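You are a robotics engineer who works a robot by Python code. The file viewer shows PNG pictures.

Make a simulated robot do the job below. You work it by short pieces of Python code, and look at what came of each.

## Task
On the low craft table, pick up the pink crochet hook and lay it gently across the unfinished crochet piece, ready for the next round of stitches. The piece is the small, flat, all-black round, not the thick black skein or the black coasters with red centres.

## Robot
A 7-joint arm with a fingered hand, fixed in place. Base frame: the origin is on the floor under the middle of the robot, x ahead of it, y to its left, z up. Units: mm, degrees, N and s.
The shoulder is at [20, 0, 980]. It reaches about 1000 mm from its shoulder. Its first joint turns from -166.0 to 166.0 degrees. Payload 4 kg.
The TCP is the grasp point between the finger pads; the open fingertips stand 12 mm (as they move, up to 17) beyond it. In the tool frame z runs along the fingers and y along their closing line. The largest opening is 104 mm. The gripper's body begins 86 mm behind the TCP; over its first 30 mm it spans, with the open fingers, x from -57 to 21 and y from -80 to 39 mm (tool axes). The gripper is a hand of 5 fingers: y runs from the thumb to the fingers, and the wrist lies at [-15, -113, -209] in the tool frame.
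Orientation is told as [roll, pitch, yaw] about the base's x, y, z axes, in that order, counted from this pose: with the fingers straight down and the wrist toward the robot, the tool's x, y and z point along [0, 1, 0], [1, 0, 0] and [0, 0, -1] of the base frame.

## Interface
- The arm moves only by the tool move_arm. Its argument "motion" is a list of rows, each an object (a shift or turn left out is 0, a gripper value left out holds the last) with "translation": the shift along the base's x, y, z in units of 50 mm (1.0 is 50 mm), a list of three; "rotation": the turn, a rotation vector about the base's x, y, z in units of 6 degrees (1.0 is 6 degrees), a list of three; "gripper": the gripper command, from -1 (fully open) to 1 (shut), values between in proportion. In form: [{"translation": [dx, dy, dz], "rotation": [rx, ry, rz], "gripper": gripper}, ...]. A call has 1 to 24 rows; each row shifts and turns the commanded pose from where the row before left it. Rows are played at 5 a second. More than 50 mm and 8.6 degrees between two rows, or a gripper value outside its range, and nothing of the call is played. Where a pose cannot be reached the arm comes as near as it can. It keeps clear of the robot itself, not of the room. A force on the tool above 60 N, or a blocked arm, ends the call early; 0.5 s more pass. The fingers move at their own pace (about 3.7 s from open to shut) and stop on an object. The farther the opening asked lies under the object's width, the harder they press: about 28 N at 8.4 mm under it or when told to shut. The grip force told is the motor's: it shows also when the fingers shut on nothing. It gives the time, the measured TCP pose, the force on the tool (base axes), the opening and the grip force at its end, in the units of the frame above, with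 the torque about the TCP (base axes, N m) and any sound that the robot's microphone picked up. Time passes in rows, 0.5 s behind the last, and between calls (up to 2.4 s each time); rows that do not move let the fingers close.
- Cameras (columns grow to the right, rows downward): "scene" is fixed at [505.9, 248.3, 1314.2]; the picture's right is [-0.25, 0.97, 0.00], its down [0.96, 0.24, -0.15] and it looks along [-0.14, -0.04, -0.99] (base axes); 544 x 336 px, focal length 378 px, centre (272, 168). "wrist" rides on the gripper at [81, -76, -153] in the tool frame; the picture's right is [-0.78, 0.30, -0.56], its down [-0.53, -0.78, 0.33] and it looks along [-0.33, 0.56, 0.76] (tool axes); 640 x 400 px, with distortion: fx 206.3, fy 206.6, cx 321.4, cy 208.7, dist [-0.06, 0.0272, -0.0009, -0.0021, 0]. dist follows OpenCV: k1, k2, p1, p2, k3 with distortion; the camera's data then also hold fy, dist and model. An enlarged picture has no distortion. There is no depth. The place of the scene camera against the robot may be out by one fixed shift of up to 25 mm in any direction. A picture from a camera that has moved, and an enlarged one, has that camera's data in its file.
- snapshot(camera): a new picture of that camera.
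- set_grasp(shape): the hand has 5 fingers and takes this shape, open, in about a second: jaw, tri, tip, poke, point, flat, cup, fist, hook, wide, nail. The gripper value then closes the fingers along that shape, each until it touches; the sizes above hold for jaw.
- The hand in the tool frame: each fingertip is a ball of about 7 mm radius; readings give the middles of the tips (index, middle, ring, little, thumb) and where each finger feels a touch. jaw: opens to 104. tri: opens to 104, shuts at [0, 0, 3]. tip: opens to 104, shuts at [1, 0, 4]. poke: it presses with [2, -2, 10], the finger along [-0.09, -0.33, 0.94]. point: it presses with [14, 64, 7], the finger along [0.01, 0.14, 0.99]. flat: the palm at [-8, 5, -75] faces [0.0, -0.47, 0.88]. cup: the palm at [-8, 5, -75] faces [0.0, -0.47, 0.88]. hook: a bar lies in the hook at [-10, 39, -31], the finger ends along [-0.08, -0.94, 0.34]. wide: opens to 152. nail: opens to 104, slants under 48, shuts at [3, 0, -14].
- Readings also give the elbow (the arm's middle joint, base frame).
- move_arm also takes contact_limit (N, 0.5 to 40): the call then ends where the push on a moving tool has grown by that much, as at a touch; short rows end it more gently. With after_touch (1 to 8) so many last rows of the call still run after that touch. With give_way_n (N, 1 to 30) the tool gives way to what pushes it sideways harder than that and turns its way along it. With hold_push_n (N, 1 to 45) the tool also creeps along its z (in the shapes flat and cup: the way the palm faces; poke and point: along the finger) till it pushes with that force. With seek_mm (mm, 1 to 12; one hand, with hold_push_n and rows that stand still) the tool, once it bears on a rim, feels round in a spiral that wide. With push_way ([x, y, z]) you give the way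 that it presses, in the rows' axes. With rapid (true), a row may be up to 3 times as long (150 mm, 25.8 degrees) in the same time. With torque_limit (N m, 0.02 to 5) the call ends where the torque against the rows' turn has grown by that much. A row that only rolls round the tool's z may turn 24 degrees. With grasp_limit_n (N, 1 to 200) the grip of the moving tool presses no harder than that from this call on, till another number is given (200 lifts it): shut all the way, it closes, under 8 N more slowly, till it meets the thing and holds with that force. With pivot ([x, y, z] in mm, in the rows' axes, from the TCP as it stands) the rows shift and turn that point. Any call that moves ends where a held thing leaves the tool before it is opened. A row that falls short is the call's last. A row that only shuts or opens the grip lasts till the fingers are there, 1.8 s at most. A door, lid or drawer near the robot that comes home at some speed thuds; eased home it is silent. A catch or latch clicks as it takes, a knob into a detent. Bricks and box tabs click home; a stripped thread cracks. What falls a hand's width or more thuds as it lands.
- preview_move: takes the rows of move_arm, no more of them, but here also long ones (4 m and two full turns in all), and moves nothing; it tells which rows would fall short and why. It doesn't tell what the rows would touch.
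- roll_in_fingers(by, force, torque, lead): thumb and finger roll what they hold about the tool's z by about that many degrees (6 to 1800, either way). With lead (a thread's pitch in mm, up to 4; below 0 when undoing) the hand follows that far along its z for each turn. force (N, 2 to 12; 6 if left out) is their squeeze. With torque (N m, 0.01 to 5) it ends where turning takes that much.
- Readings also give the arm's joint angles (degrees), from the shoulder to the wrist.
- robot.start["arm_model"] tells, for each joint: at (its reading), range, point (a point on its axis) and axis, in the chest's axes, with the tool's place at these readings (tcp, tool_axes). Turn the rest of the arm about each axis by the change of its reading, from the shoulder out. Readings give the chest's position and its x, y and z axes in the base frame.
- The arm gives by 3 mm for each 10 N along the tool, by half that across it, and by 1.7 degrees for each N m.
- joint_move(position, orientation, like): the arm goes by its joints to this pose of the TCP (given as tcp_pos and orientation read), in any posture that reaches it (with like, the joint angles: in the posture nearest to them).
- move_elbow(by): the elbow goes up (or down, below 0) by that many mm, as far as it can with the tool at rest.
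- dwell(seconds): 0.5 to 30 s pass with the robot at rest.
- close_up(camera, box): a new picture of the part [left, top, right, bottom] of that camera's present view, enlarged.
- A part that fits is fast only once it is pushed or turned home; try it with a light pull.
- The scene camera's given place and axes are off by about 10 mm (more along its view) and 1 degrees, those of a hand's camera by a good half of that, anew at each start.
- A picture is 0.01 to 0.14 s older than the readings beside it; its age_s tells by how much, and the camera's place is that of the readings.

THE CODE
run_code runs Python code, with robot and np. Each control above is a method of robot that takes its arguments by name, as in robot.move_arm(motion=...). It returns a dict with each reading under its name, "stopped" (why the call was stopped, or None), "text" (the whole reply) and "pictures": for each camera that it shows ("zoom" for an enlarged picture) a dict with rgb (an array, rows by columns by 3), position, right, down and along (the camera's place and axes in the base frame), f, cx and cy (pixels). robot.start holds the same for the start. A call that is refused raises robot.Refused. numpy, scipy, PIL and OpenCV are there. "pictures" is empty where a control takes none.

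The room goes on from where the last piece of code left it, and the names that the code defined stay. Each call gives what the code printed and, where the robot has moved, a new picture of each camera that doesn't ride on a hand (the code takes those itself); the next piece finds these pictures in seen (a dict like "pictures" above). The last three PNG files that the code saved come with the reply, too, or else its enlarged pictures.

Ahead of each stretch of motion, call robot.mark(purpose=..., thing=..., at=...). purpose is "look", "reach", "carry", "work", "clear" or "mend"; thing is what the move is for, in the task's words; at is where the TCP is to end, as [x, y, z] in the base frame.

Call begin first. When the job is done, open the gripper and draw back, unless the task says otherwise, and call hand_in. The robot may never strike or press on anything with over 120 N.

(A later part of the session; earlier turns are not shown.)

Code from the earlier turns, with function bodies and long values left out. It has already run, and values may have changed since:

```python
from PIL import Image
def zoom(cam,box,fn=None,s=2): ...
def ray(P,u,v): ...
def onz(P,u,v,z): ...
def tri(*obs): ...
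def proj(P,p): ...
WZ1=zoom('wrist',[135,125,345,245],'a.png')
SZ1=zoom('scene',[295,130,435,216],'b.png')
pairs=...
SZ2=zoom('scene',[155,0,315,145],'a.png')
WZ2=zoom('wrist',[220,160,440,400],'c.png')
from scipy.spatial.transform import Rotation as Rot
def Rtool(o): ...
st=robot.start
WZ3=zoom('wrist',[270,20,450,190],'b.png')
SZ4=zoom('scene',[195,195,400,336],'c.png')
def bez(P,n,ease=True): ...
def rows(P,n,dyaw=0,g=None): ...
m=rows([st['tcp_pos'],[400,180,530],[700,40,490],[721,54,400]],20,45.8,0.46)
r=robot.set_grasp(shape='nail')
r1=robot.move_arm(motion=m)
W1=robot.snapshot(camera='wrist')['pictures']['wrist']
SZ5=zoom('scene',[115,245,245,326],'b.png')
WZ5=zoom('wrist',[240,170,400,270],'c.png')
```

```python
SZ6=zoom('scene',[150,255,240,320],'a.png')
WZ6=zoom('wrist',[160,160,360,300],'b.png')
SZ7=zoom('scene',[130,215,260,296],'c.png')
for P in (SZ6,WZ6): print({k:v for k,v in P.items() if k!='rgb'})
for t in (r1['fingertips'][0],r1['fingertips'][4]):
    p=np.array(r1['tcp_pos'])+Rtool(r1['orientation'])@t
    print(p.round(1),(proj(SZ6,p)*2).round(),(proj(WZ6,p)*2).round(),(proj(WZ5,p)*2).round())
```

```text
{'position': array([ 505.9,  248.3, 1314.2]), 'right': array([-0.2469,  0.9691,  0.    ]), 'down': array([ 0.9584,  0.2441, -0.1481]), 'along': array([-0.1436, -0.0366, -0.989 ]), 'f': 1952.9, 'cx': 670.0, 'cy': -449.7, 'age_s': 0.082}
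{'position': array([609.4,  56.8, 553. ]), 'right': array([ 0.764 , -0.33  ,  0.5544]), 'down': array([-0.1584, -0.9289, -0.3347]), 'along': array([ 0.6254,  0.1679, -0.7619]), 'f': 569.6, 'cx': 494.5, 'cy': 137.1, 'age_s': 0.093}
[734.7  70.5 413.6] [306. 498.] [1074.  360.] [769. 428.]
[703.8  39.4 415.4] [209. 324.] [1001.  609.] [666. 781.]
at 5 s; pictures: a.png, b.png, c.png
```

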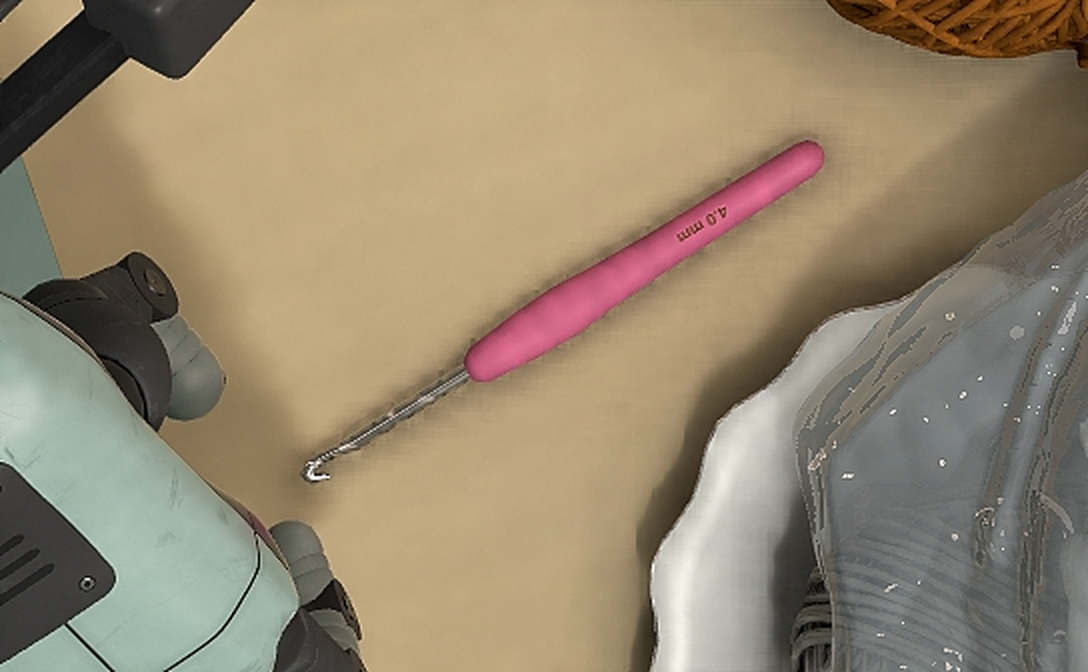

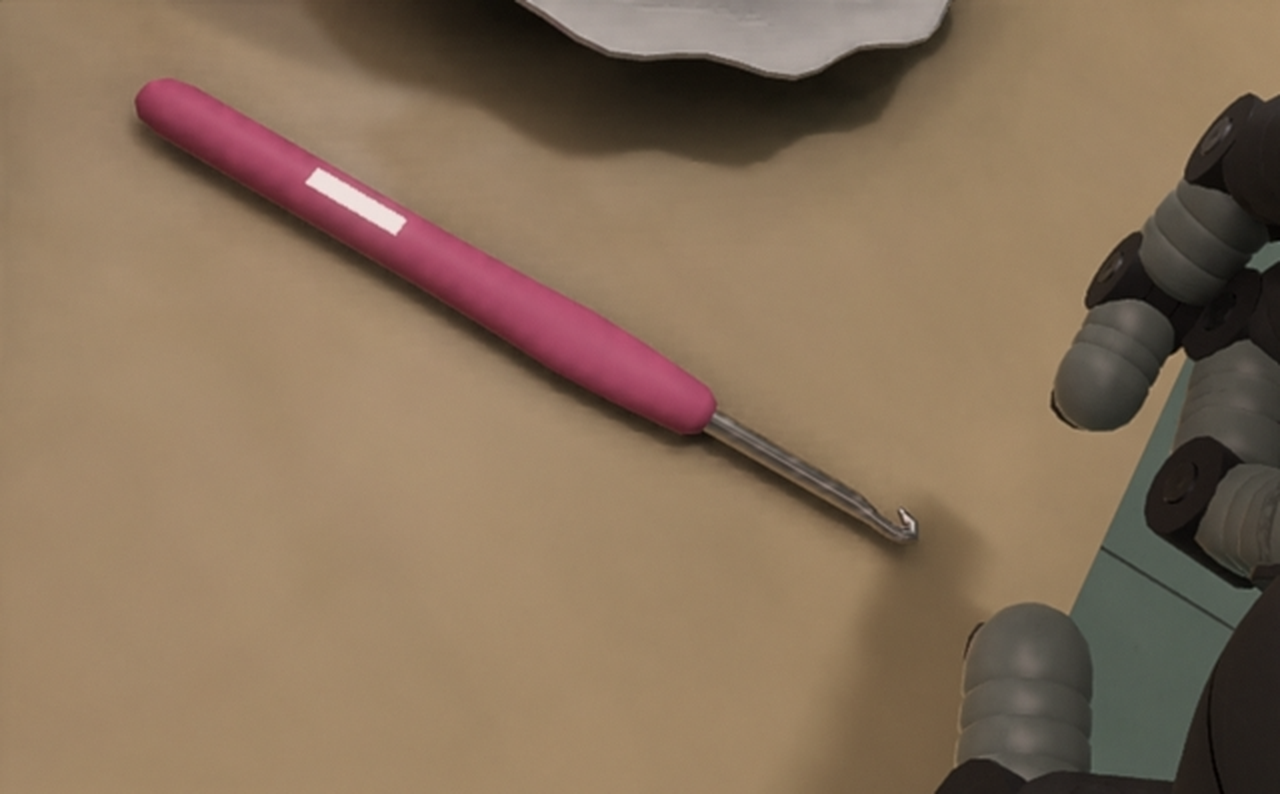

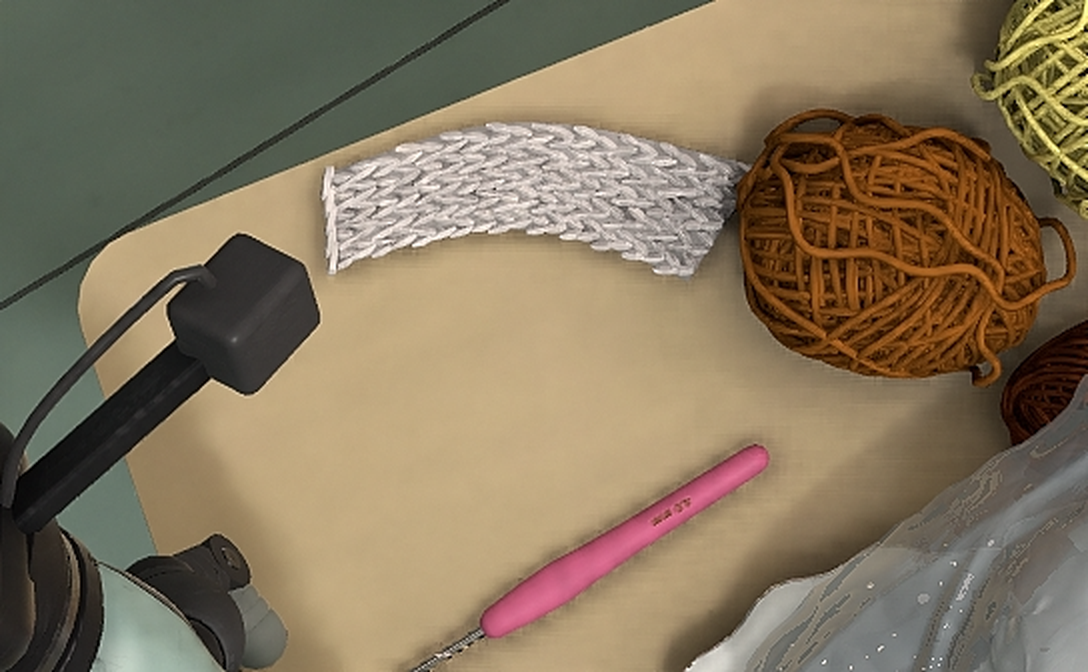

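```python
from scipy.optimize import least_squares
def corr(P,x):
    Q=dict(P);M=np.c_[P['right'],P['down'],P['along']]
    d=x[:6] if abs(P['position'][2]-1314.2)<1 else x[6:12]
    Q['position']=P['position']+M@d[:3];M2=M@Rot.from_rotvec(np.radians(d[3:6])).as_matrix()
    Q['right'],Q['down'],Q['along']=M2.T;return Q
def tipw(r,i): return np.array(r['tcp_pos'])+Rtool(r['orientation'])@r['fingertips'][i]
F={}
hts={'spot':(0,.5),'y1 end':(4.5,1.5),'y1 neck':(5,1.5),'y1 tip':(5,2),'y2 tip':(5,2),'y2 neck':(5,1.5),'y2 end':(4.5,1.5),'y3 end':(4.5,1.5),'y4 end':(4.5,2),'black end':(1,2),'red end':(1,2),'piece':(5,3)}
for k,(w,s) in pairs.items(): F[k]=dict(obs=[(WZ1,w[0]/2,w[1]/2),(SZ1,s[0]/2,s[1]/2)],h=hts[k])
F['end']=dict(obs=[(WZ6,138/2,95/2),(SZ6,822/2,149/2)],h=(4.5,1.5))
F['neck']=dict(obs=[(WZ6,709/2,421/2),(SZ6,468/2,373/2)],h=(5,1.5))
F['tip']=dict(obs=[(WZ6,915/2,538/2),(SZ6,305/2,476/2)],h=(5,2))
F['label']=dict(obs=[(WZ6,356/2,201/2),(SZ6,702/2,224/2)],h=(9,2))
F['band1']=dict(obs=[(W1,358/2,741/2),(SZ7,333/2,273/2)],h=(3,3),s=3)
F['band2']=dict(obs=[(W1,209/2,457/2),(SZ7,692/2,275/2)],h=(3,3),s=3)
F['tile']=dict(obs=[(SZ2,929/2,636/2),(WZ2,304/2,479/2)],z=0)
F['i1']=dict(obs=[(WZ6,1100/2,386/2),(SZ6,294/2,548/2)],p=tipw(r1,0))
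F['t1']=dict(obs=[(WZ6,1031/2,664/2),(SZ6,189/2,384/2)],p=tipw(r1,4))
bolts=[(247,315),(385,555),(677,554),(817,316),(674,88)]
def solve(F,verbose=True,tz=None):
    keys=list(F)
    def res(x):
        out=[x[:3]/[15,15,20],x[3:6]/1.0,x[6:9]/[5,5,8],x[9:12]/.6]
        if tz is not None: out.append([(x[12]-tz)/1.])
        for i,k in enumerate(keys):
            p=x[15+3*i:18+3*i];f=F[k]
            for P,u,v in f['obs']:
                o,d=ray(corr(P,x),u,v);out.append(np.cross(p-o,d)/(f.get('s',1)*0.6))
            if 'h' in f: out.append([(p[2]-x[12]-f['h'][0])/f['h'][1]])
            if 'z' in f: out.append([(p[2]-f['z'])/1.])
            if 'p' in f: out.append((p-f['p'])/1.5)
        for j,(u,v) in enumerate(bolts):
            a=np.radians(-75+60*j);p=np.array([x[13]*np.cos(a),x[13]*np.sin(a),x[14]])
            o,d=ray(corr(SZ2,x),u/2,v/2);out.append(np.cross(p-o,d)/2)
        out.append([(x[14]-28)/8])
        return np.concatenate(out)
    x0=np.r_[np.zeros(12),340,220,28,np.concatenate([F[k]['p'] if 'p' in F[k] else tri(*F[k]['obs'])[0] for k in keys])]
    s=least_squares(res,x0);x=s.x
    cov=np.linalg.inv(s.jac.T@s.jac);sd=np.sqrt(np.diag(cov))
    print('cost',s.cost,'\n',x[:15].round(2),'\n',sd[:15].round(2))
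    pts={k:x[15+3*i:18+3*i] for i,k in enumerate(keys)}
    if verbose:
        for i,k in enumerate(keys):
            print(k,pts[k].round(1),sd[15+3*i:18+3*i].round(1),[round(float(np.linalg.norm(np.cross(pts[k]-ray(corr(P,x),u,v)[0],ray(corr(P,x),u,v)[1]))),1) for P,u,v in F[k]['obs']],(pts[k]-F[k]['p']).round(1) if 'p' in F[k] else '')
    return x,pts
np.set_printoptions(suppress=True)
X,pts=solve(F)
```

```text
cost 23.8201005556966 
 [-24.41  -0.78   8.52   0.12   1.84   0.73  -1.85  -1.39  20.52   0.32
  -0.12   0.59 348.02 216.17  38.93] 
 [4.25 3.99 2.34 0.23 0.21 0.09 1.31 1.38 1.7  0.2  0.19 0.18 1.82 1.08
 6.15]
spot [244.5 511.9 348.2] [1.3 0.9 1.9] [0.5, 0.4] 
y1 end [351.8 521.9 352.7] [1.3 0.9 2.1] [0.0, 0.0] 
y1 neck [349.1 426.  352.9] [1.3 0.9 2. ] [0.3, 0.3] 
y1 tip [348.9 382.3 352.2] [1.3 0.9 2. ] [0.2, 0.2] 
y2 tip [305.7 415.7 352.2] [1.3 0.9 2. ] [0.1, 0.1] 
y2 neck [330.6 379.6 353. ] [1.3 0.9 2. ] [0.2, 0.2] 
y2 end [385.3 300.4 352.7] [1.3 1.  2. ] [0.2, 0.2] 
y3 end [372.7 421.9 352.1] [1.3 0.9 2. ] [0.3, 0.2] 
y4 end [436.  329.4 351.7] [1.2 1.  2.1] [0.1, 0.1] 
black end [393.  470.4 349.7] [1.3 0.9 2.1] [0.3, 0.3] 
red end [353.7 559.6 349.9] [1.3 0.9 2.2] [0.1, 0.1] 
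piece [301.4 469.1 351.3] [1.3 0.9 2.1] [0.4, 0.4] 
end [634.5 156.9 352.2] [1. 1. 2.] [0.3, 0.3] 
neck [702.6  89.3 352.7] [1.1 1.  2.1] [0.2, 0.1] 
tip [733.6  58.5 353.1] [1.2 1.  2.1] [0.2, 0.2] 
label [657.1 134.4 357.6] [1.1 1.  2.1] [0.2, 0.1] 
band1 [614.5  19.  351. ] [1.7 1.8 3.5] [0.3, 0.3] 
band2 [591.4 122.4 350.5] [1.6 1.6 3.2] [0.7, 0.7] 
tile [161.1 350.    0.1] [2.1 1.2 1. ] [0.3, 0.3] 
i1 [734.4  70.7 413.6] [1.  1.  1.3] [0.3, 0.3] [-0.2  0.2 -0. ]
t1 [705.5  40.1 415.5] [1.  1.  1.3] [0.2, 0.4] [1.7 0.7 0.1]
at 5 s; pictures: none, as the robot has not moved
```

```python
ax=(pts['tip']-pts['end']);ax[2]=0;ax/=np.linalg.norm(ax)
G=pts['end']+60*ax;yaw=np.degrees(np.arctan2(ax[1],ax[0]))+90;print(G,yaw)
Rg=Rtool([0,0,yaw])
WZ7=zoom('wrist',[100,10,380,190],None)
from PIL import ImageDraw
im=Image.fromarray(WZ7['rgb']);im=im.resize((im.width*2,im.height*2),Image.LANCZOS);D=ImageDraw.Draw(im)
for (u,v),col in zip([(652,570),(718,423),(822,322),(797,440),(830,370),(920,290),(1010,240)],['red','lime','blue','yellow','cyan','magenta','white']):
    L=[]
    for z in (360,380,400,420,440):
        p=onz(corr(SZ6,X),u/2,v/2,z);q=proj(corr(WZ7,X),p)*2;L.append(tuple(q));D.ellipse([q[0]-3,q[1]-3,q[0]+3,q[1]+3],fill=col)
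        if z in(380,420):print((u,v),z,(Rg.T@(p-G)).round())
    D.line(L,fill=col)
im.save('a.png')
# index knuckles in the tool frame
R1=Rtool(r1['orientation'])
for n,(u,v) in {'dip':(815,295),'dipout':(790,320),'pip':(972,110),'pipout':(985,62)}.items():
    o,d=ray(corr(WZ5,X),u/2,v/2);o=R1.T@(o-r1['tcp_pos']);d=R1.T@d
    print(n,(o+d*(12-o[0])/d[0]).round(1))
for n,(u,v) in {'thumb ip':(630,618)}.items():
    o,d=ray(corr(W1,X),u/2,v/2);o=R1.T@(o-r1['tcp_pos']);d=R1.T@d
    print(n,(o+d*(12-o[0])/d[0]).round(1))
for z in (440,460): print((R1.T@(onz(corr(SZ5,X),535/2,655/2,z)-r1['tcp_pos'])).round(1))
SZ8=zoom('scene',[120,280,210,336],'b.png')
```

```text
[677.09502394 114.60529728 352.24431823] 45.203628383497445
(652, 570) 380 [-16.  58. -28.]
(652, 570) 420 [ -7.  54. -68.]
(718, 423) 380 [ 13.  39. -28.]
(718, 423) 420 [ 21.  35. -68.]
(822, 322) 380 [ 44.  32. -28.]
(822, 322) 420 [ 51.  29. -68.]
(797, 440) 380 [ 26.  51. -28.]
(797, 440) 420 [ 34.  47. -68.]
(830, 370) 380 [ 40.  42. -28.]
(830, 370) 420 [ 47.  39. -68.]
(920, 290) 380 [ 67.  38. -28.]
(920, 290) 420 [ 72.  35. -68.]
(1010, 240) 380 [ 90.  39. -28.]
(1010, 240) 420 [ 94.  36. -68.]
dip [ 12.   32.8 -22.6]
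dipout [ 12.   31.1 -19.3]
pip [ 12.   47.5 -41.3]
pipout [ 12.   54.1 -41.5]
thumb ip [ 12.  -43.9 -26.1]
[  8.3  58.4 -39.7]
[ 14.4  56.5 -59.6]
at 5 s; pictures: a.png, b.png
```

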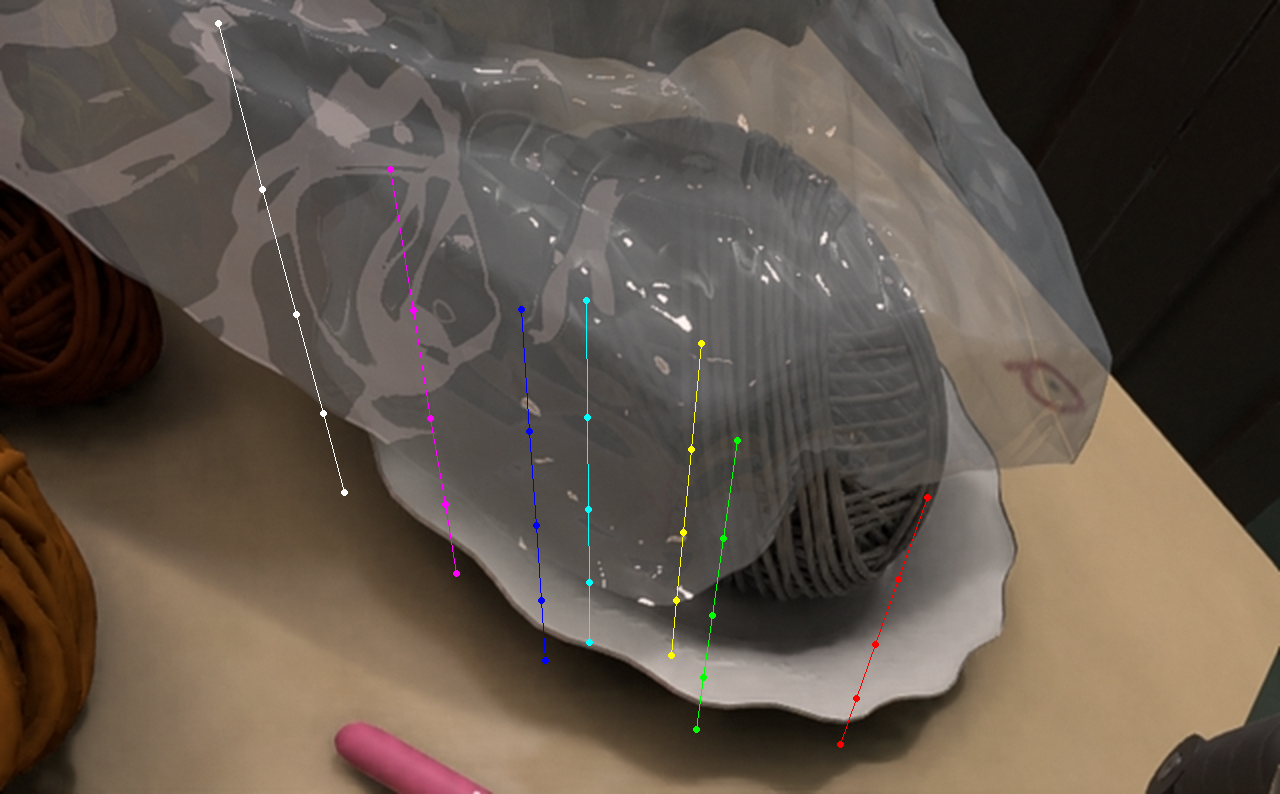

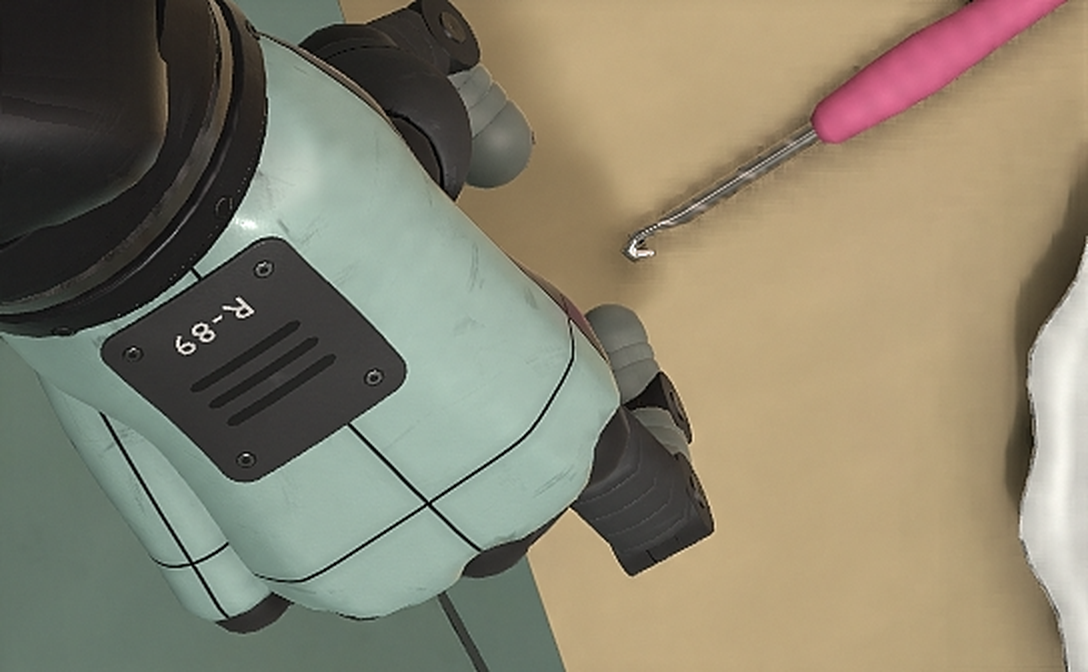

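```python
SG=74
T=pts['end']+SG*ax-Rg@[2,0.5,0];T[2]=355
for (u,v) in [(652,570),(665,540),(681,513),(700,470),(718,423)]:
    print((Rg.T@(onz(corr(SZ6,X),u/2,v/2,371)-[T[0],T[1],342.5])).round(1))
m=rows([r1['tcp_pos'],[T[0]+4,T[1]-6,392],T],7,yaw-45.8,0.57)
robot.mark(purpose='reach',thing='pink crochet hook',at=T.round(1).tolist())
r2=robot.move_arm(motion=m);print(T,r2['text'])
WZ9=zoom('wrist',[250,160,410,300],'a.png')
SZ9=zoom('scene',[150,260,240,320],'b.png')
```

```text
[ -1.9  59.6 -28.5]
[  3.9  55.5 -28.5]
[ 10.   52.4 -28.5]
[ 18.4  46.6 -28.5]
[ 27.2  39.8 -28.5]
[688.09657502 102.97706122 355.        ] time: 7.2
tcp_pos: [687.8, 103.6, 355.6]
orientation: [0.1, -0.1, 45.4]
wrist_force: [0.2, 0.6, 1.0]
torque: [-0.02, 0.04, -0.02]
gripper_width: 22.5
grasp_force: 0.2
shape: nail
fingertips: [[2.4, 19.0, -14.6], [-9.6, -4.1, -47.4], [-24.9, -7.3, -55.2], [-35.6, -7.8, -61.1], [1.6, -19.4, -15.6]]
joint angles: [-6.3, 109.0, -14.9, 32.9, -92.6, -31.5, 73.5]
elbow: [374.2, 42.0, 859.3]
joints allow a turn about the tool's z of: [20.0, -10.0]
chest position: [0.1, -1.3, 980.0]
chest axes: [[1.0, 0.0, 0.0], [0.0, 1.0, 0.0], [0.0, 0.0, 1.0]]
at 7 s; pictures: scene, a.png, b.png
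```

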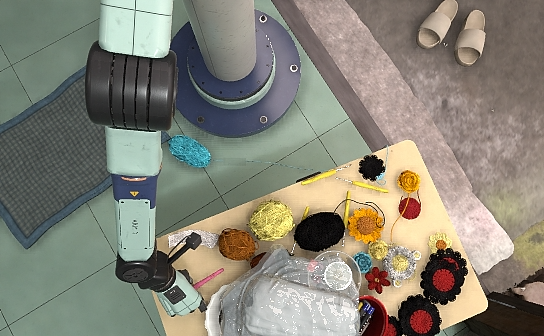

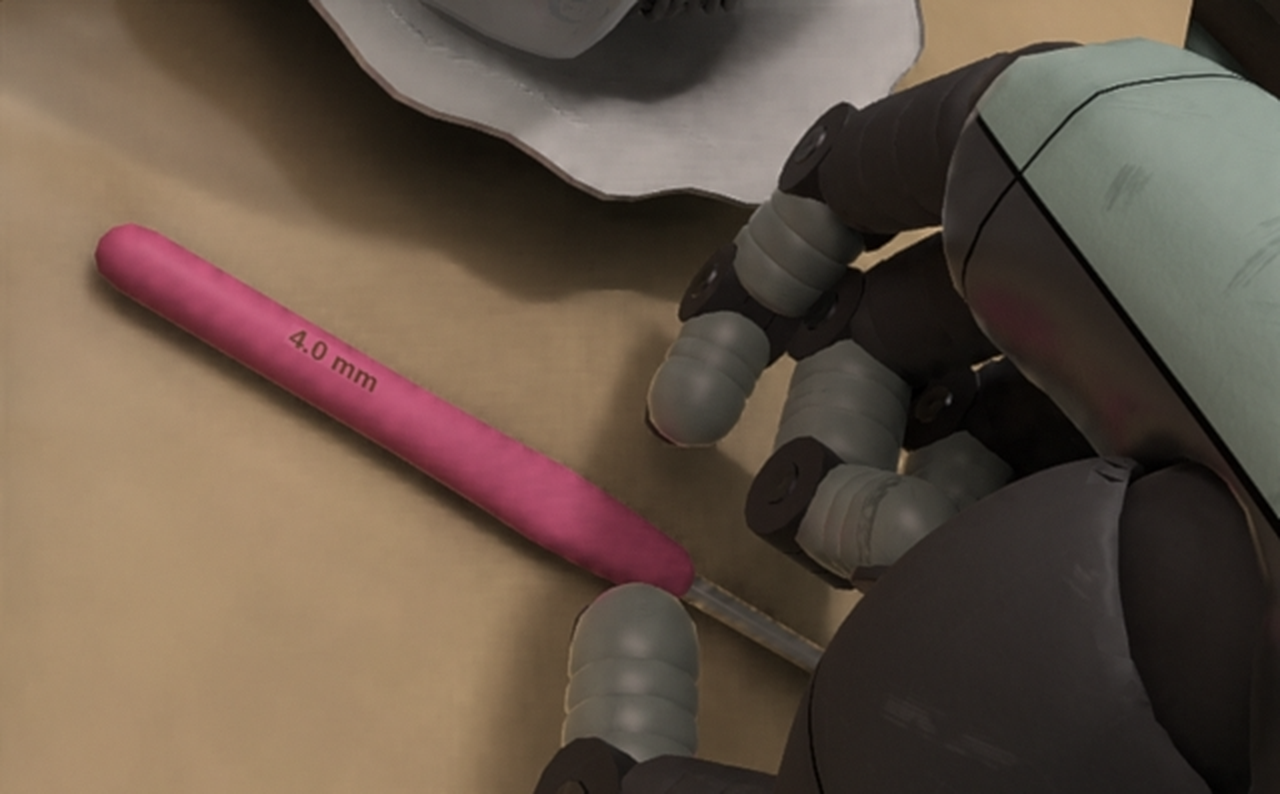

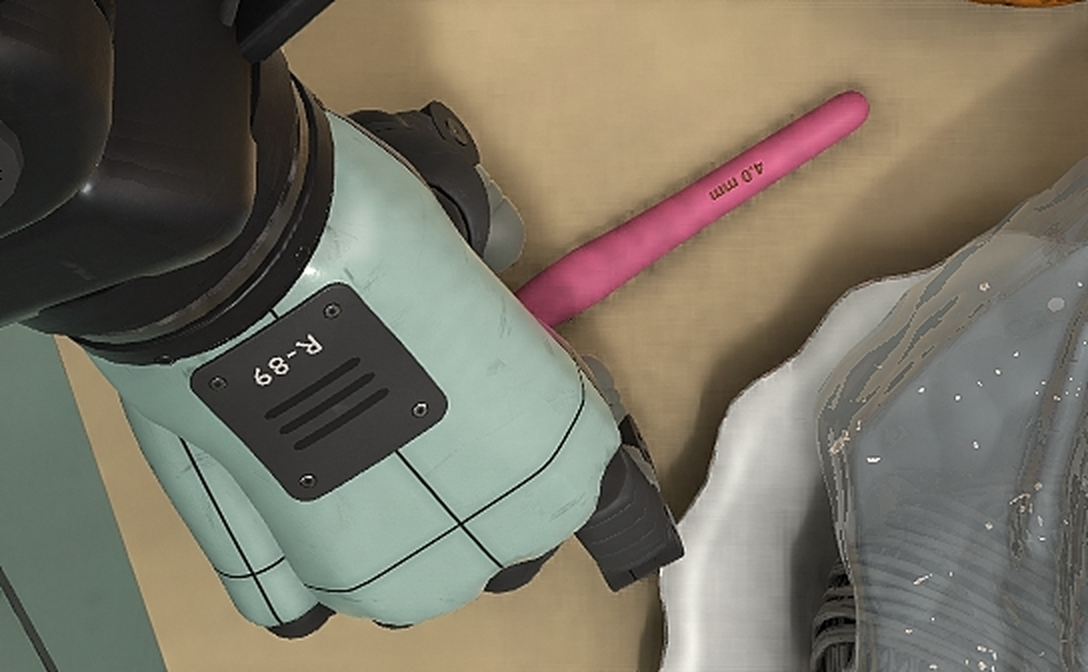

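```python
F['end']['obs'].append((WZ9,99/2,243/2))
F['neck']['obs'].append((WZ9,686/2,586/2))
F['label']['obs'].append((WZ9,334/2,361/2))
F['i2']=dict(obs=[(WZ9,696/2,400/2)],p=tipw(r2,0))
F['t2']=dict(obs=[(WZ9,637/2,645/2),(SZ9,486/2,234/2)],p=tipw(r2,4))
F['rim']=dict(obs=[(WZ9,612/2,198/2),(WZ6,620/2,56/2),(SZ6,718/2,423/2)],s=2)
X,pts=solve(F)
R2=Rtool(r2['orientation'])
for k in ('end','neck','rim'):print(k,(R2.T@(pts[k]-r2['tcp_pos'])).round(1))
```

```text
cost 55.34000416852269 
 [-25.26  -1.65   7.38   0.09   1.91   0.71  -0.2   -0.23  20.06   0.46
  -0.47   0.54 347.22 216.23  39.64] 
 [3.87 3.54 2.1  0.2  0.19 0.09 0.99 1.06 1.49 0.18 0.17 0.16 1.5  1.05
 5.63]
spot [243.7 512.6 347.5] [1.2 0.8 1.6] [0.6, 0.6] 
y1 end [351.1 522.8 352.2] [1.2 0.8 1.8] [0.1, 0.1] 
y1 neck [348.5 426.6 352.4] [1.2 0.8 1.7] [0.3, 0.3] 
y1 tip [348.3 382.9 351.8] [1.1 0.8 1.7] [0.2, 0.2] 
y2 tip [305.1 416.2 352. ] [1.2 0.8 1.8] [0.0, 0.0] 
y2 neck [330.  380.2 352.6] [1.1 0.8 1.7] [0.2, 0.2] 
y2 end [384.9 300.9 352. ] [1.1 0.9 1.7] [0.4, 0.4] 
y3 end [372.1 422.6 351.6] [1.2 0.8 1.7] [0.2, 0.2] 
y4 end [435.7 330.1 351. ] [1.1 0.9 1.8] [0.2, 0.1] 
black end [392.4 471.3 349.2] [1.2 0.8 1.8] [0.4, 0.4] 
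red end [353.1 560.7 349.5] [1.2 0.9 1.9] [0.2, 0.1] 
piece [300.7 469.7 351. ] [1.2 0.8 1.9] [0.2, 0.2] 
end [633.8 157.8 351.2] [0.9 0.8 1.7] [1.1, 1.2, 1.9] 
neck [703.3  89.7 349.8] [1.  0.8 1.6] [1.0, 0.5, 1.6] 
tip [733.9  58.1 352.3] [1.1 0.8 1.9] [0.7, 0.7] 
label [656.9 135.4 355.2] [1.  0.8 1.7] [0.9, 1.1, 1.9] 
band1 [614.5  18.1 350.2] [1.6 1.7 3.3] [1.0, 1.0] 
band2 [591.  122.1 349.4] [1.6 1.5 3. ] [0.6, 0.6] 
tile [160.1 351.3  -0.4] [1.9 1.1 1. ] [0.4, 0.4] 
i1 [734.6  70.3 413.6] [0.9 0.8 1.2] [0.8, 0.8] [-0.1 -0.2  0. ]
t1 [705.5  39.6 415.9] [0.9 0.8 1.2] [0.4, 0.5] [1.7 0.2 0.5]
i2 [699.6 116.8 370.3] [1.2 0.9 1.3] [0.3] [ 0.2 -2.   0.1]
t2 [674.8  90.6 371.5] [0.9 0.8 1.2] [0.4, 0.5] [ 1.8 -0.2  0.3]
rim [698.1 149.3 370.2] [1.4 1.1 2.4] [1.2, 0.8, 1.6] 
end [76.5  0.7  4.6]
neck [-20.8   1.    5.7]
rim [ 24.8  39.8 -14.5]
at 7 s; pictures: none, as the robot has not moved
```

```python
robot.mark(purpose='reach',thing='pink crochet hook',at=[688,103,340.5])
m=[{'translation':[0,0,-d/50]} for d in (4,4,3,2,1.5,1.5,1.5,1.5,1.5)]
r3=robot.move_arm(motion=m,contact_limit=2.5);print(r3['text'])
WZ10=zoom('wrist',[250,160,410,300],'a.png')
SZ10=zoom('scene',[150,260,240,320],'b.png')
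```

```text
time: 8.9
tcp_pos: [687.4, 105.2, 343.8]
orientation: [0.1, -0.2, 45.4]
wrist_force: [-0.5, 0.5, 1.5]
torque: [0.01, -0.01, 0.0]
gripper_width: 22.9
grasp_force: 0.1
shape: nail
fingertips: [[1.8, 17.7, -13.8], [-9.6, -4.1, -47.4], [-24.9, -7.3, -55.2], [-35.6, -7.8, -61.1], [1.6, -19.4, -15.6]]
touch: [[6.5, 14.1, -6.9], -, -, -, -]
joint angles: [-6.0, 111.9, -16.2, 28.7, -93.6, -31.8, 76.1]
elbow: [372.4, 35.9, 838.9]
joints allow a turn about the tool's z of: [20.0, -10.0]
chest position: [0.1, -1.3, 980.0]
chest axes: [[1.0, 0.0, 0.0], [0.0, 1.0, 0.0], [0.0, 0.0, 1.0]]
stopped in row 6: the force on the tool changed by as much as was asked; the commanded pose now lies on the row's line, as far along as the tool got
at 9 s; pictures: scene, a.png, b.png
```

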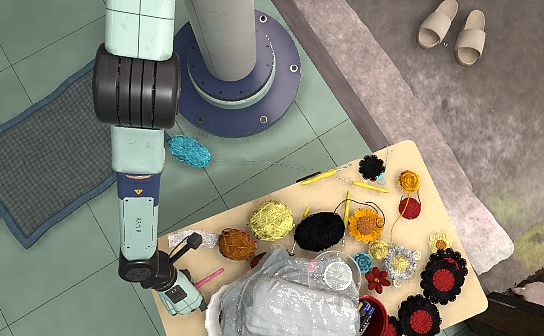

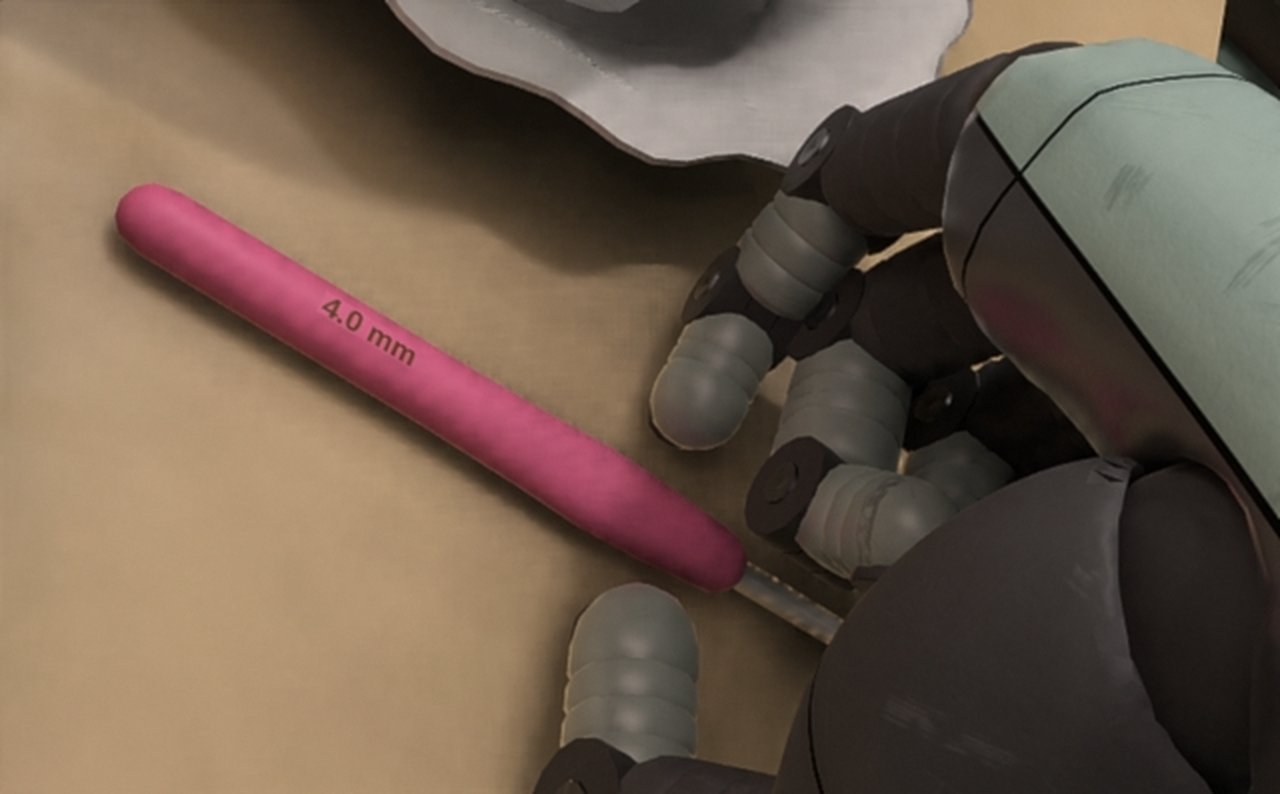

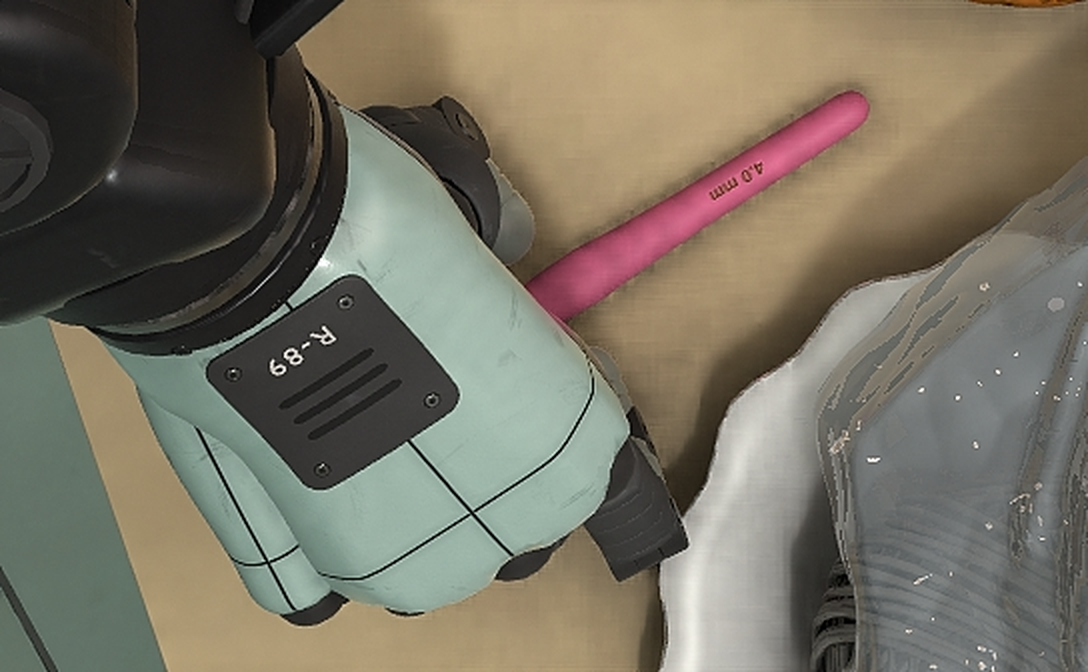

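```python
robot.mark(purpose='reach',thing='pink crochet hook',at=[687.5,105,343])
r4=robot.move_arm(motion=[{'gripper':1}]+[{}]*2,grasp_limit_n=5,hold_push_n=3);print(r4['text'])
WZ11=zoom('wrist',[250,160,410,300],'a.png')
SZ11=zoom('scene',[150,260,240,320],'b.png')
```

```text
time: 10.9
tcp_pos: [686.3, 104.3, 343.3]
orientation: [0.1, -0.2, 45.4]
wrist_force: [-0.6, -0.8, 3.4]
mean force: [0.21, 0.28, 2.63]
torque: [0.02, 0.02, -0.03]
gripper_width: 5.3
grasp_force: 5.1
shape: nail
fingertips: [[4.0, 8.1, -13.9], [-9.2, -4.2, -55.3], [-25.2, -7.4, -62.1], [-36.2, -8.1, -68.5], [3.2, -11.7, -16.4]]
touch: [[5.1, 4.2, -11.6], -, -, -, [3.2, -7.0, -13.2]]
joint angles: [-6.0, 111.7, -16.0, 29.0, -93.4, -31.7, 75.8]
elbow: [371.0, 37.9, 838.7]
joints allow a turn about the tool's z of: [20.0, -10.0]
chest position: [-0.0, -1.3, 980.0]
chest axes: [[1.0, 0.0, 0.0001], [0.0, 1.0, 0.0], [-0.0001, 0.0, 1.0]]
at 11 s; pictures: scene, a.png, b.png
```

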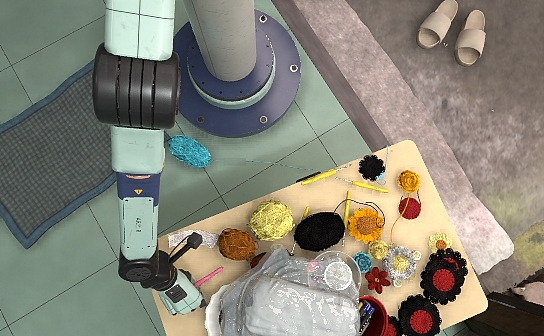

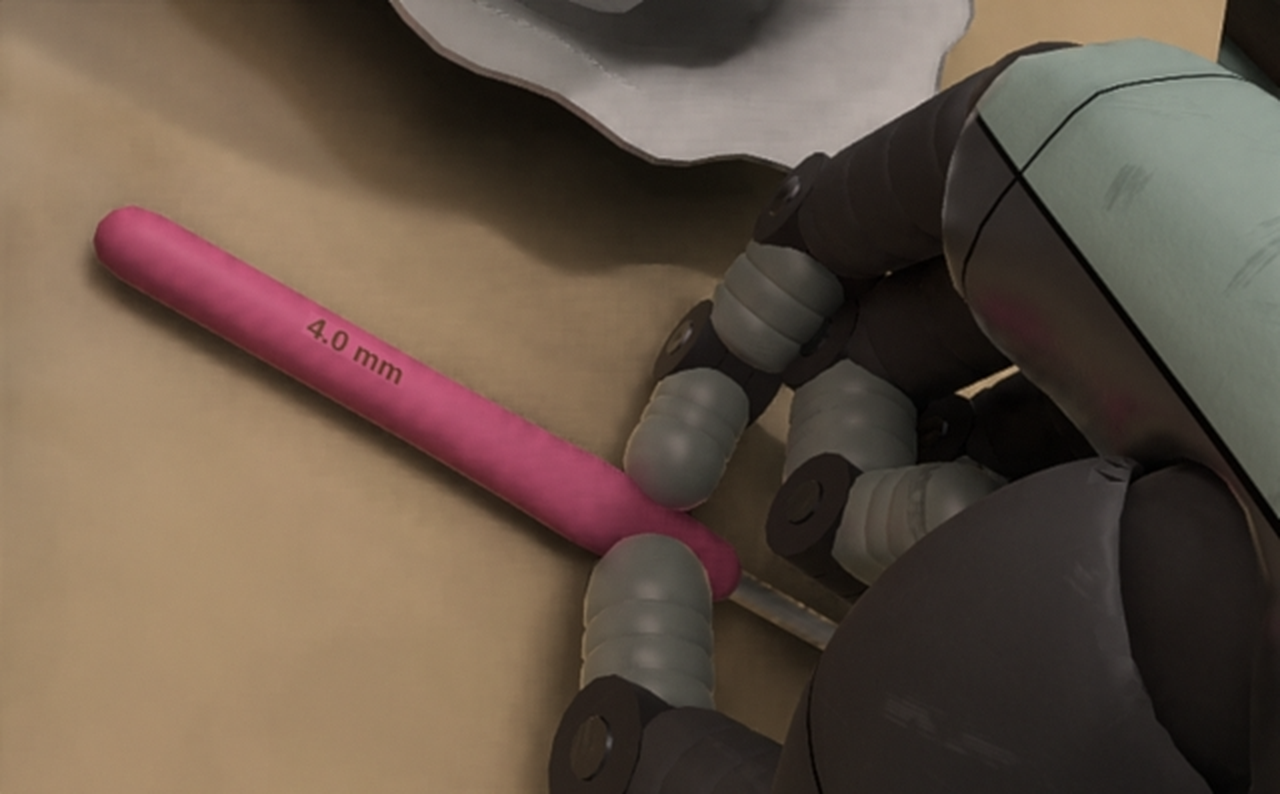

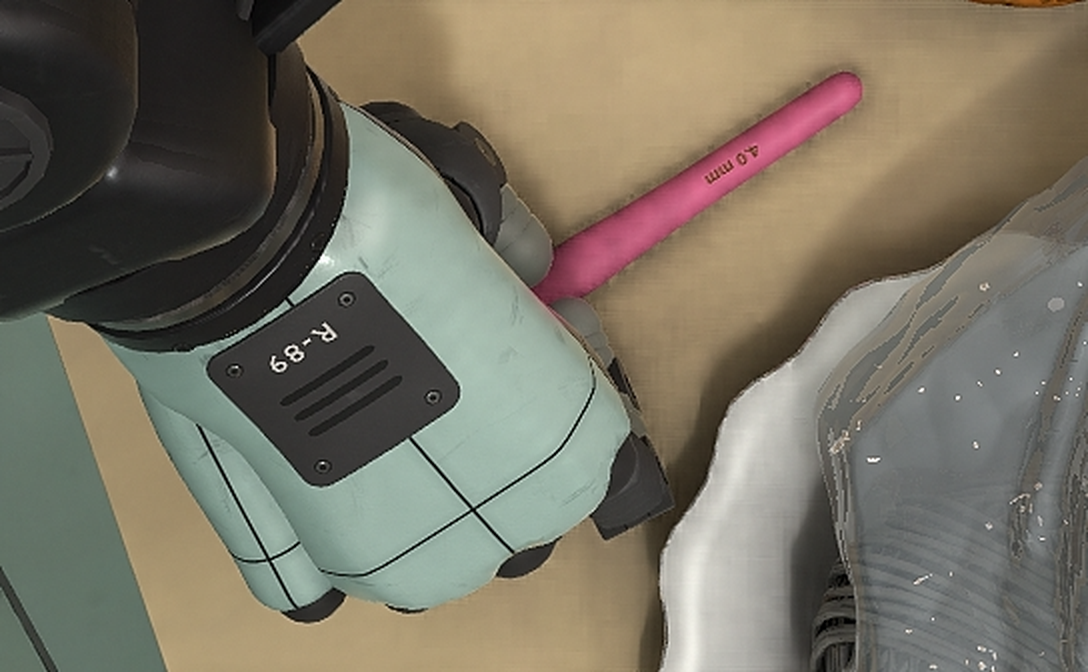

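```python
robot.mark(purpose='carry',thing='pink crochet hook',at=[686,104,383])
r5=robot.move_arm(motion=[{'translation':[0,0,8/50]}]*5);print(r5['text'])
WZ12=zoom('wrist',[250,160,410,300],'a.png')
SZ12=zoom('scene',[150,260,240,320],'b.png')
SZ13=zoom('scene',[295,130,435,216],'c.png')
```

```text
time: 12.5
tcp_pos: [688.1, 103.4, 382.9]
orientation: [0.0, -0.2, 45.3]
wrist_force: [-0.1, 0.2, 0.3]
torque: [0.01, 0.02, -0.01]
gripper_width: 4.6
grasp_force: 5.2
shape: nail
fingertips: [[4.0, 8.1, -13.9], [-9.3, -3.4, -56.4], [-25.2, -6.0, -63.6], [-37.1, -5.6, -69.1], [3.2, -11.7, -16.4]]
touch: [[3.7, 3.0, -12.1], -, -, -, [3.0, -7.1, -12.1]]
joint angles: [-6.8, 103.5, -13.9, 40.3, -90.6, -31.7, 69.7]
elbow: [386.2, 45.7, 890.6]
joints allow a turn about the tool's z of: [20.0, -30.0]
chest position: [0.1, -1.3, 980.0]
chest axes: [[1.0, 0.0, 0.0], [0.0, 1.0, 0.0], [0.0, 0.0, 1.0]]
at 12 s; pictures: scene, a.png, b.png, c.png
```

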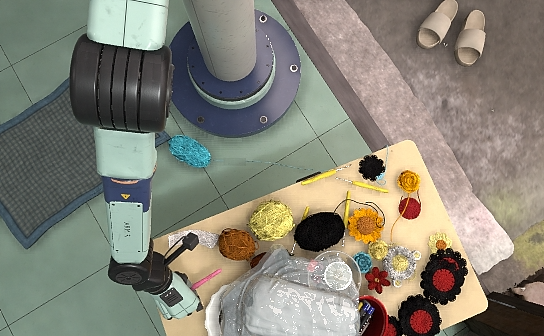

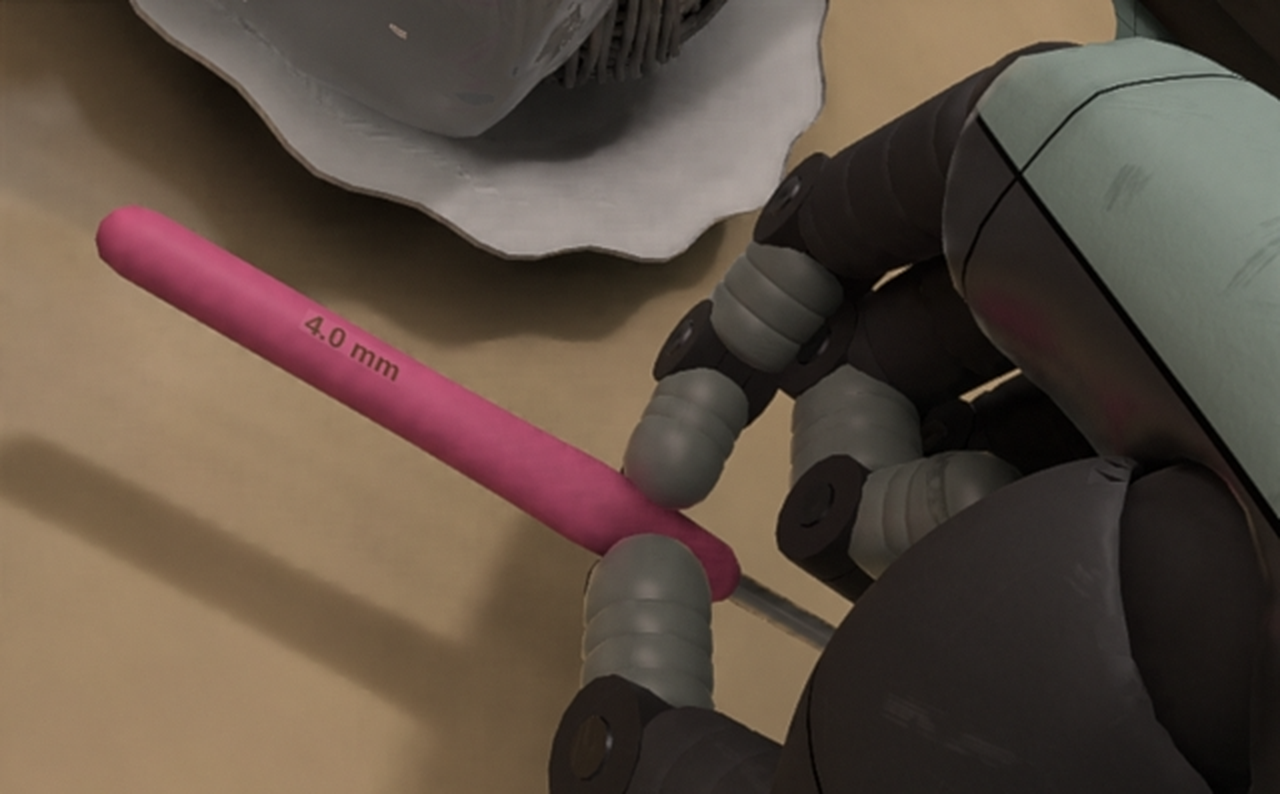

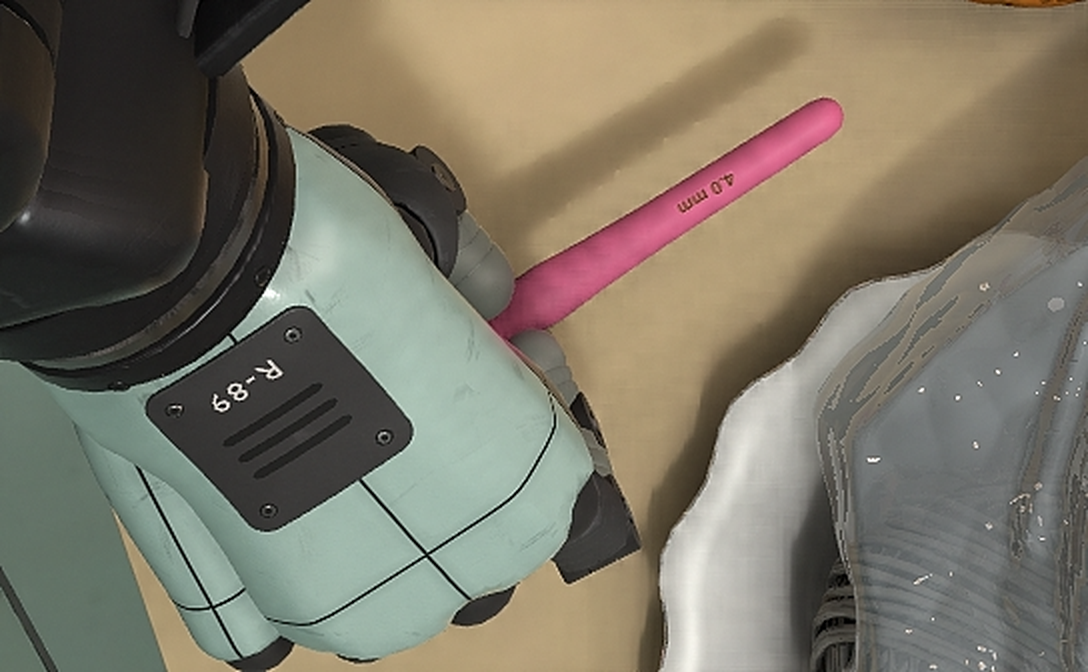

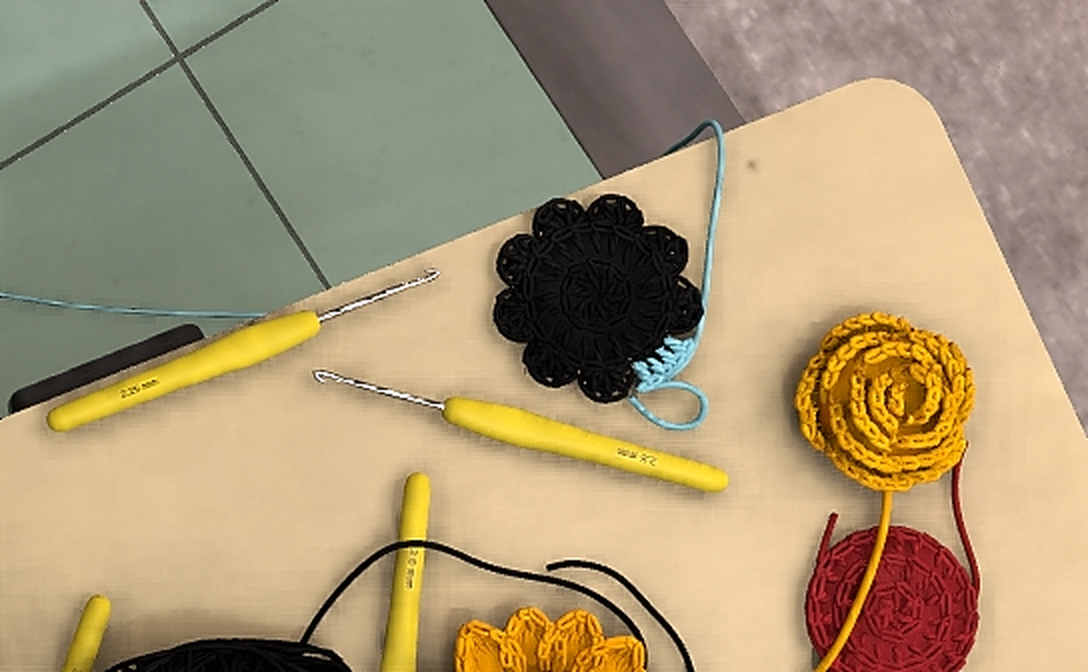

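```python
R5=Rtool(r5['orientation'])
e,err=tri((corr(WZ12,X),100/2,226/2),(corr(SZ12,X),841/2,106/2));eT=R5.T@(e-r5['tcp_pos']);print(eT,err)
o,d=ray(corr(WZ12,X),733/2,588/2);o=R5.T@(o-r5['tcp_pos']);d=R5.T@d;nT=o+d*(-11-o[2])/d[2];print(nT)
PC=onz(corr(SZ13,X),597/2,297/2,354);print(PC)
YP=24
TP=PC-Rtool([0,0,YP])@[10,-2,0];TP[2]=372
ctrl=[r5['tcp_pos'],[665,60,525],[325,420,535],TP]
C,u=bez(ctrl,24)
balls={'brown':(onz(corr(SZ4,X),255/2,235/2,385),45),'yellow':(onz(corr(SZ4,X),420/2,122/2,395),54),'skein':(onz(corr(SZ4,X),648/2,175/2,375),62),'bagcorner':(onz(corr(SZ4,X),445/2,250/2,420),15)}
for k,(c,rad) in balls.items():
    dm=min(np.linalg.norm(p+Rtool([0,0,45.3+(YP-45.3)*uu])@q-c)-rad for p,uu in zip(C,u) for q in [[x,-2,-6] for x in range(-65,80,10)]+[[5,52,-40]])
    print(k,c.round(),round(dm))
print(C.round())
m=rows(ctrl,24,YP-45.2)
print(max(np.linalg.norm(r['translation']) for r in m),robot.preview_move(motion=m)['text'])
```

```text
[79.47476895 -1.02128168 -3.02859993] [np.float64(0.3285655166013334), np.float64(0.32856551660144906)]
[-15.91825305  -3.26545223 -11.        ]
[301.37354691 468.67926296 354.        ]
brown [566. 180. 385.] 27
yellow [492. 247. 395.] 44
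skein [491. 368. 375.] 75
bagcorner [550. 272. 420.] 68
[[688. 103. 383.]
 [688. 103. 386.]
 [685. 101. 394.]
 [680. 100. 408.]
 [671. 102. 424.]
 [656. 110. 440.]
 [637. 123. 455.]
 [615. 140. 467.]
 [591. 161. 477.]
 [565. 184. 484.]
 [538. 209. 489.]
 [511. 235. 492.]
 [484. 262. 492.]
 [457. 290. 489.]
 [431. 317. 485.]
 [406. 343. 478.]
 [383. 368. 469.]
 [362. 391. 457.]
 [344. 412. 443.]
 [330. 429. 428.]
 [319. 442. 412.]
 [313. 451. 396.]
 [309. 457. 383.]
 [308. 460. 375.]
 [307. 460. 372.]]
0.7696091993189302 every row is in reach
fingertips at the last pose, as now bent (base frame): [[313.0, 467.0, 385.0], [308.0, 451.0, 428.0], [312.0, 435.0, 435.0], [317.0, 424.0, 440.0], [295.0, 458.0, 387.0]]
at 12 s; pictures: scene
```

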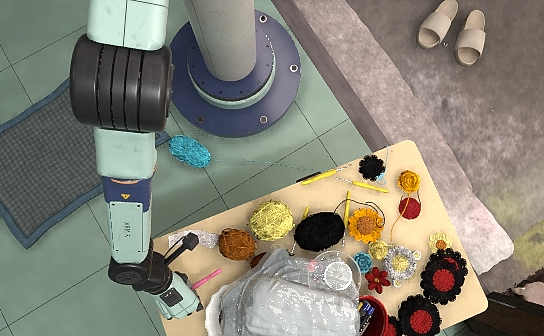

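```python
ctrl=[r5['tcp_pos'],[675,62,540],[325,420,525],TP]
m=rows(ctrl,24,YP-45.2)
robot.mark(purpose='carry',thing='pink crochet hook',at=TP.round(1).tolist())
r6=robot.move_arm(motion=m);print(r6['text'])
WZ14=zoom('wrist',[230,160,410,320],'a.png')
SZ14=zoom('scene',[320,130,430,200],'b.png')
```

```text
time: 17.6
tcp_pos: [306.4, 459.4, 371.5]
orientation: [-0.1, -0.1, 24.2]
wrist_force: [0.3, 0.4, -0.6]
torque: [-0.02, -0.01, -0.03]
gripper_width: 4.6
grasp_force: 5.1
shape: nail
fingertips: [[3.8, 6.6, -14.6], [-9.3, -3.4, -56.4], [-25.2, -5.1, -64.2], [-37.1, -5.6, -69.1], [3.2, -11.8, -15.2]]
touch: [[4.1, 3.7, -11.2], -, -, -, [3.6, -7.4, -11.1]]
joint angles: [-81.5, 96.7, -20.3, 76.8, 46.5, -17.1, 15.8]
elbow: [75.0, 372.7, 933.8]
joints allow a turn about the tool's z of: [0.0, -170.0]
chest position: [0.1, -1.3, 980.0]
chest axes: [[1.0, 0.0, 0.0], [0.0, 1.0, 0.0], [0.0, 0.0, 1.0]]
at 18 s; pictures: scene, a.png, b.png
```

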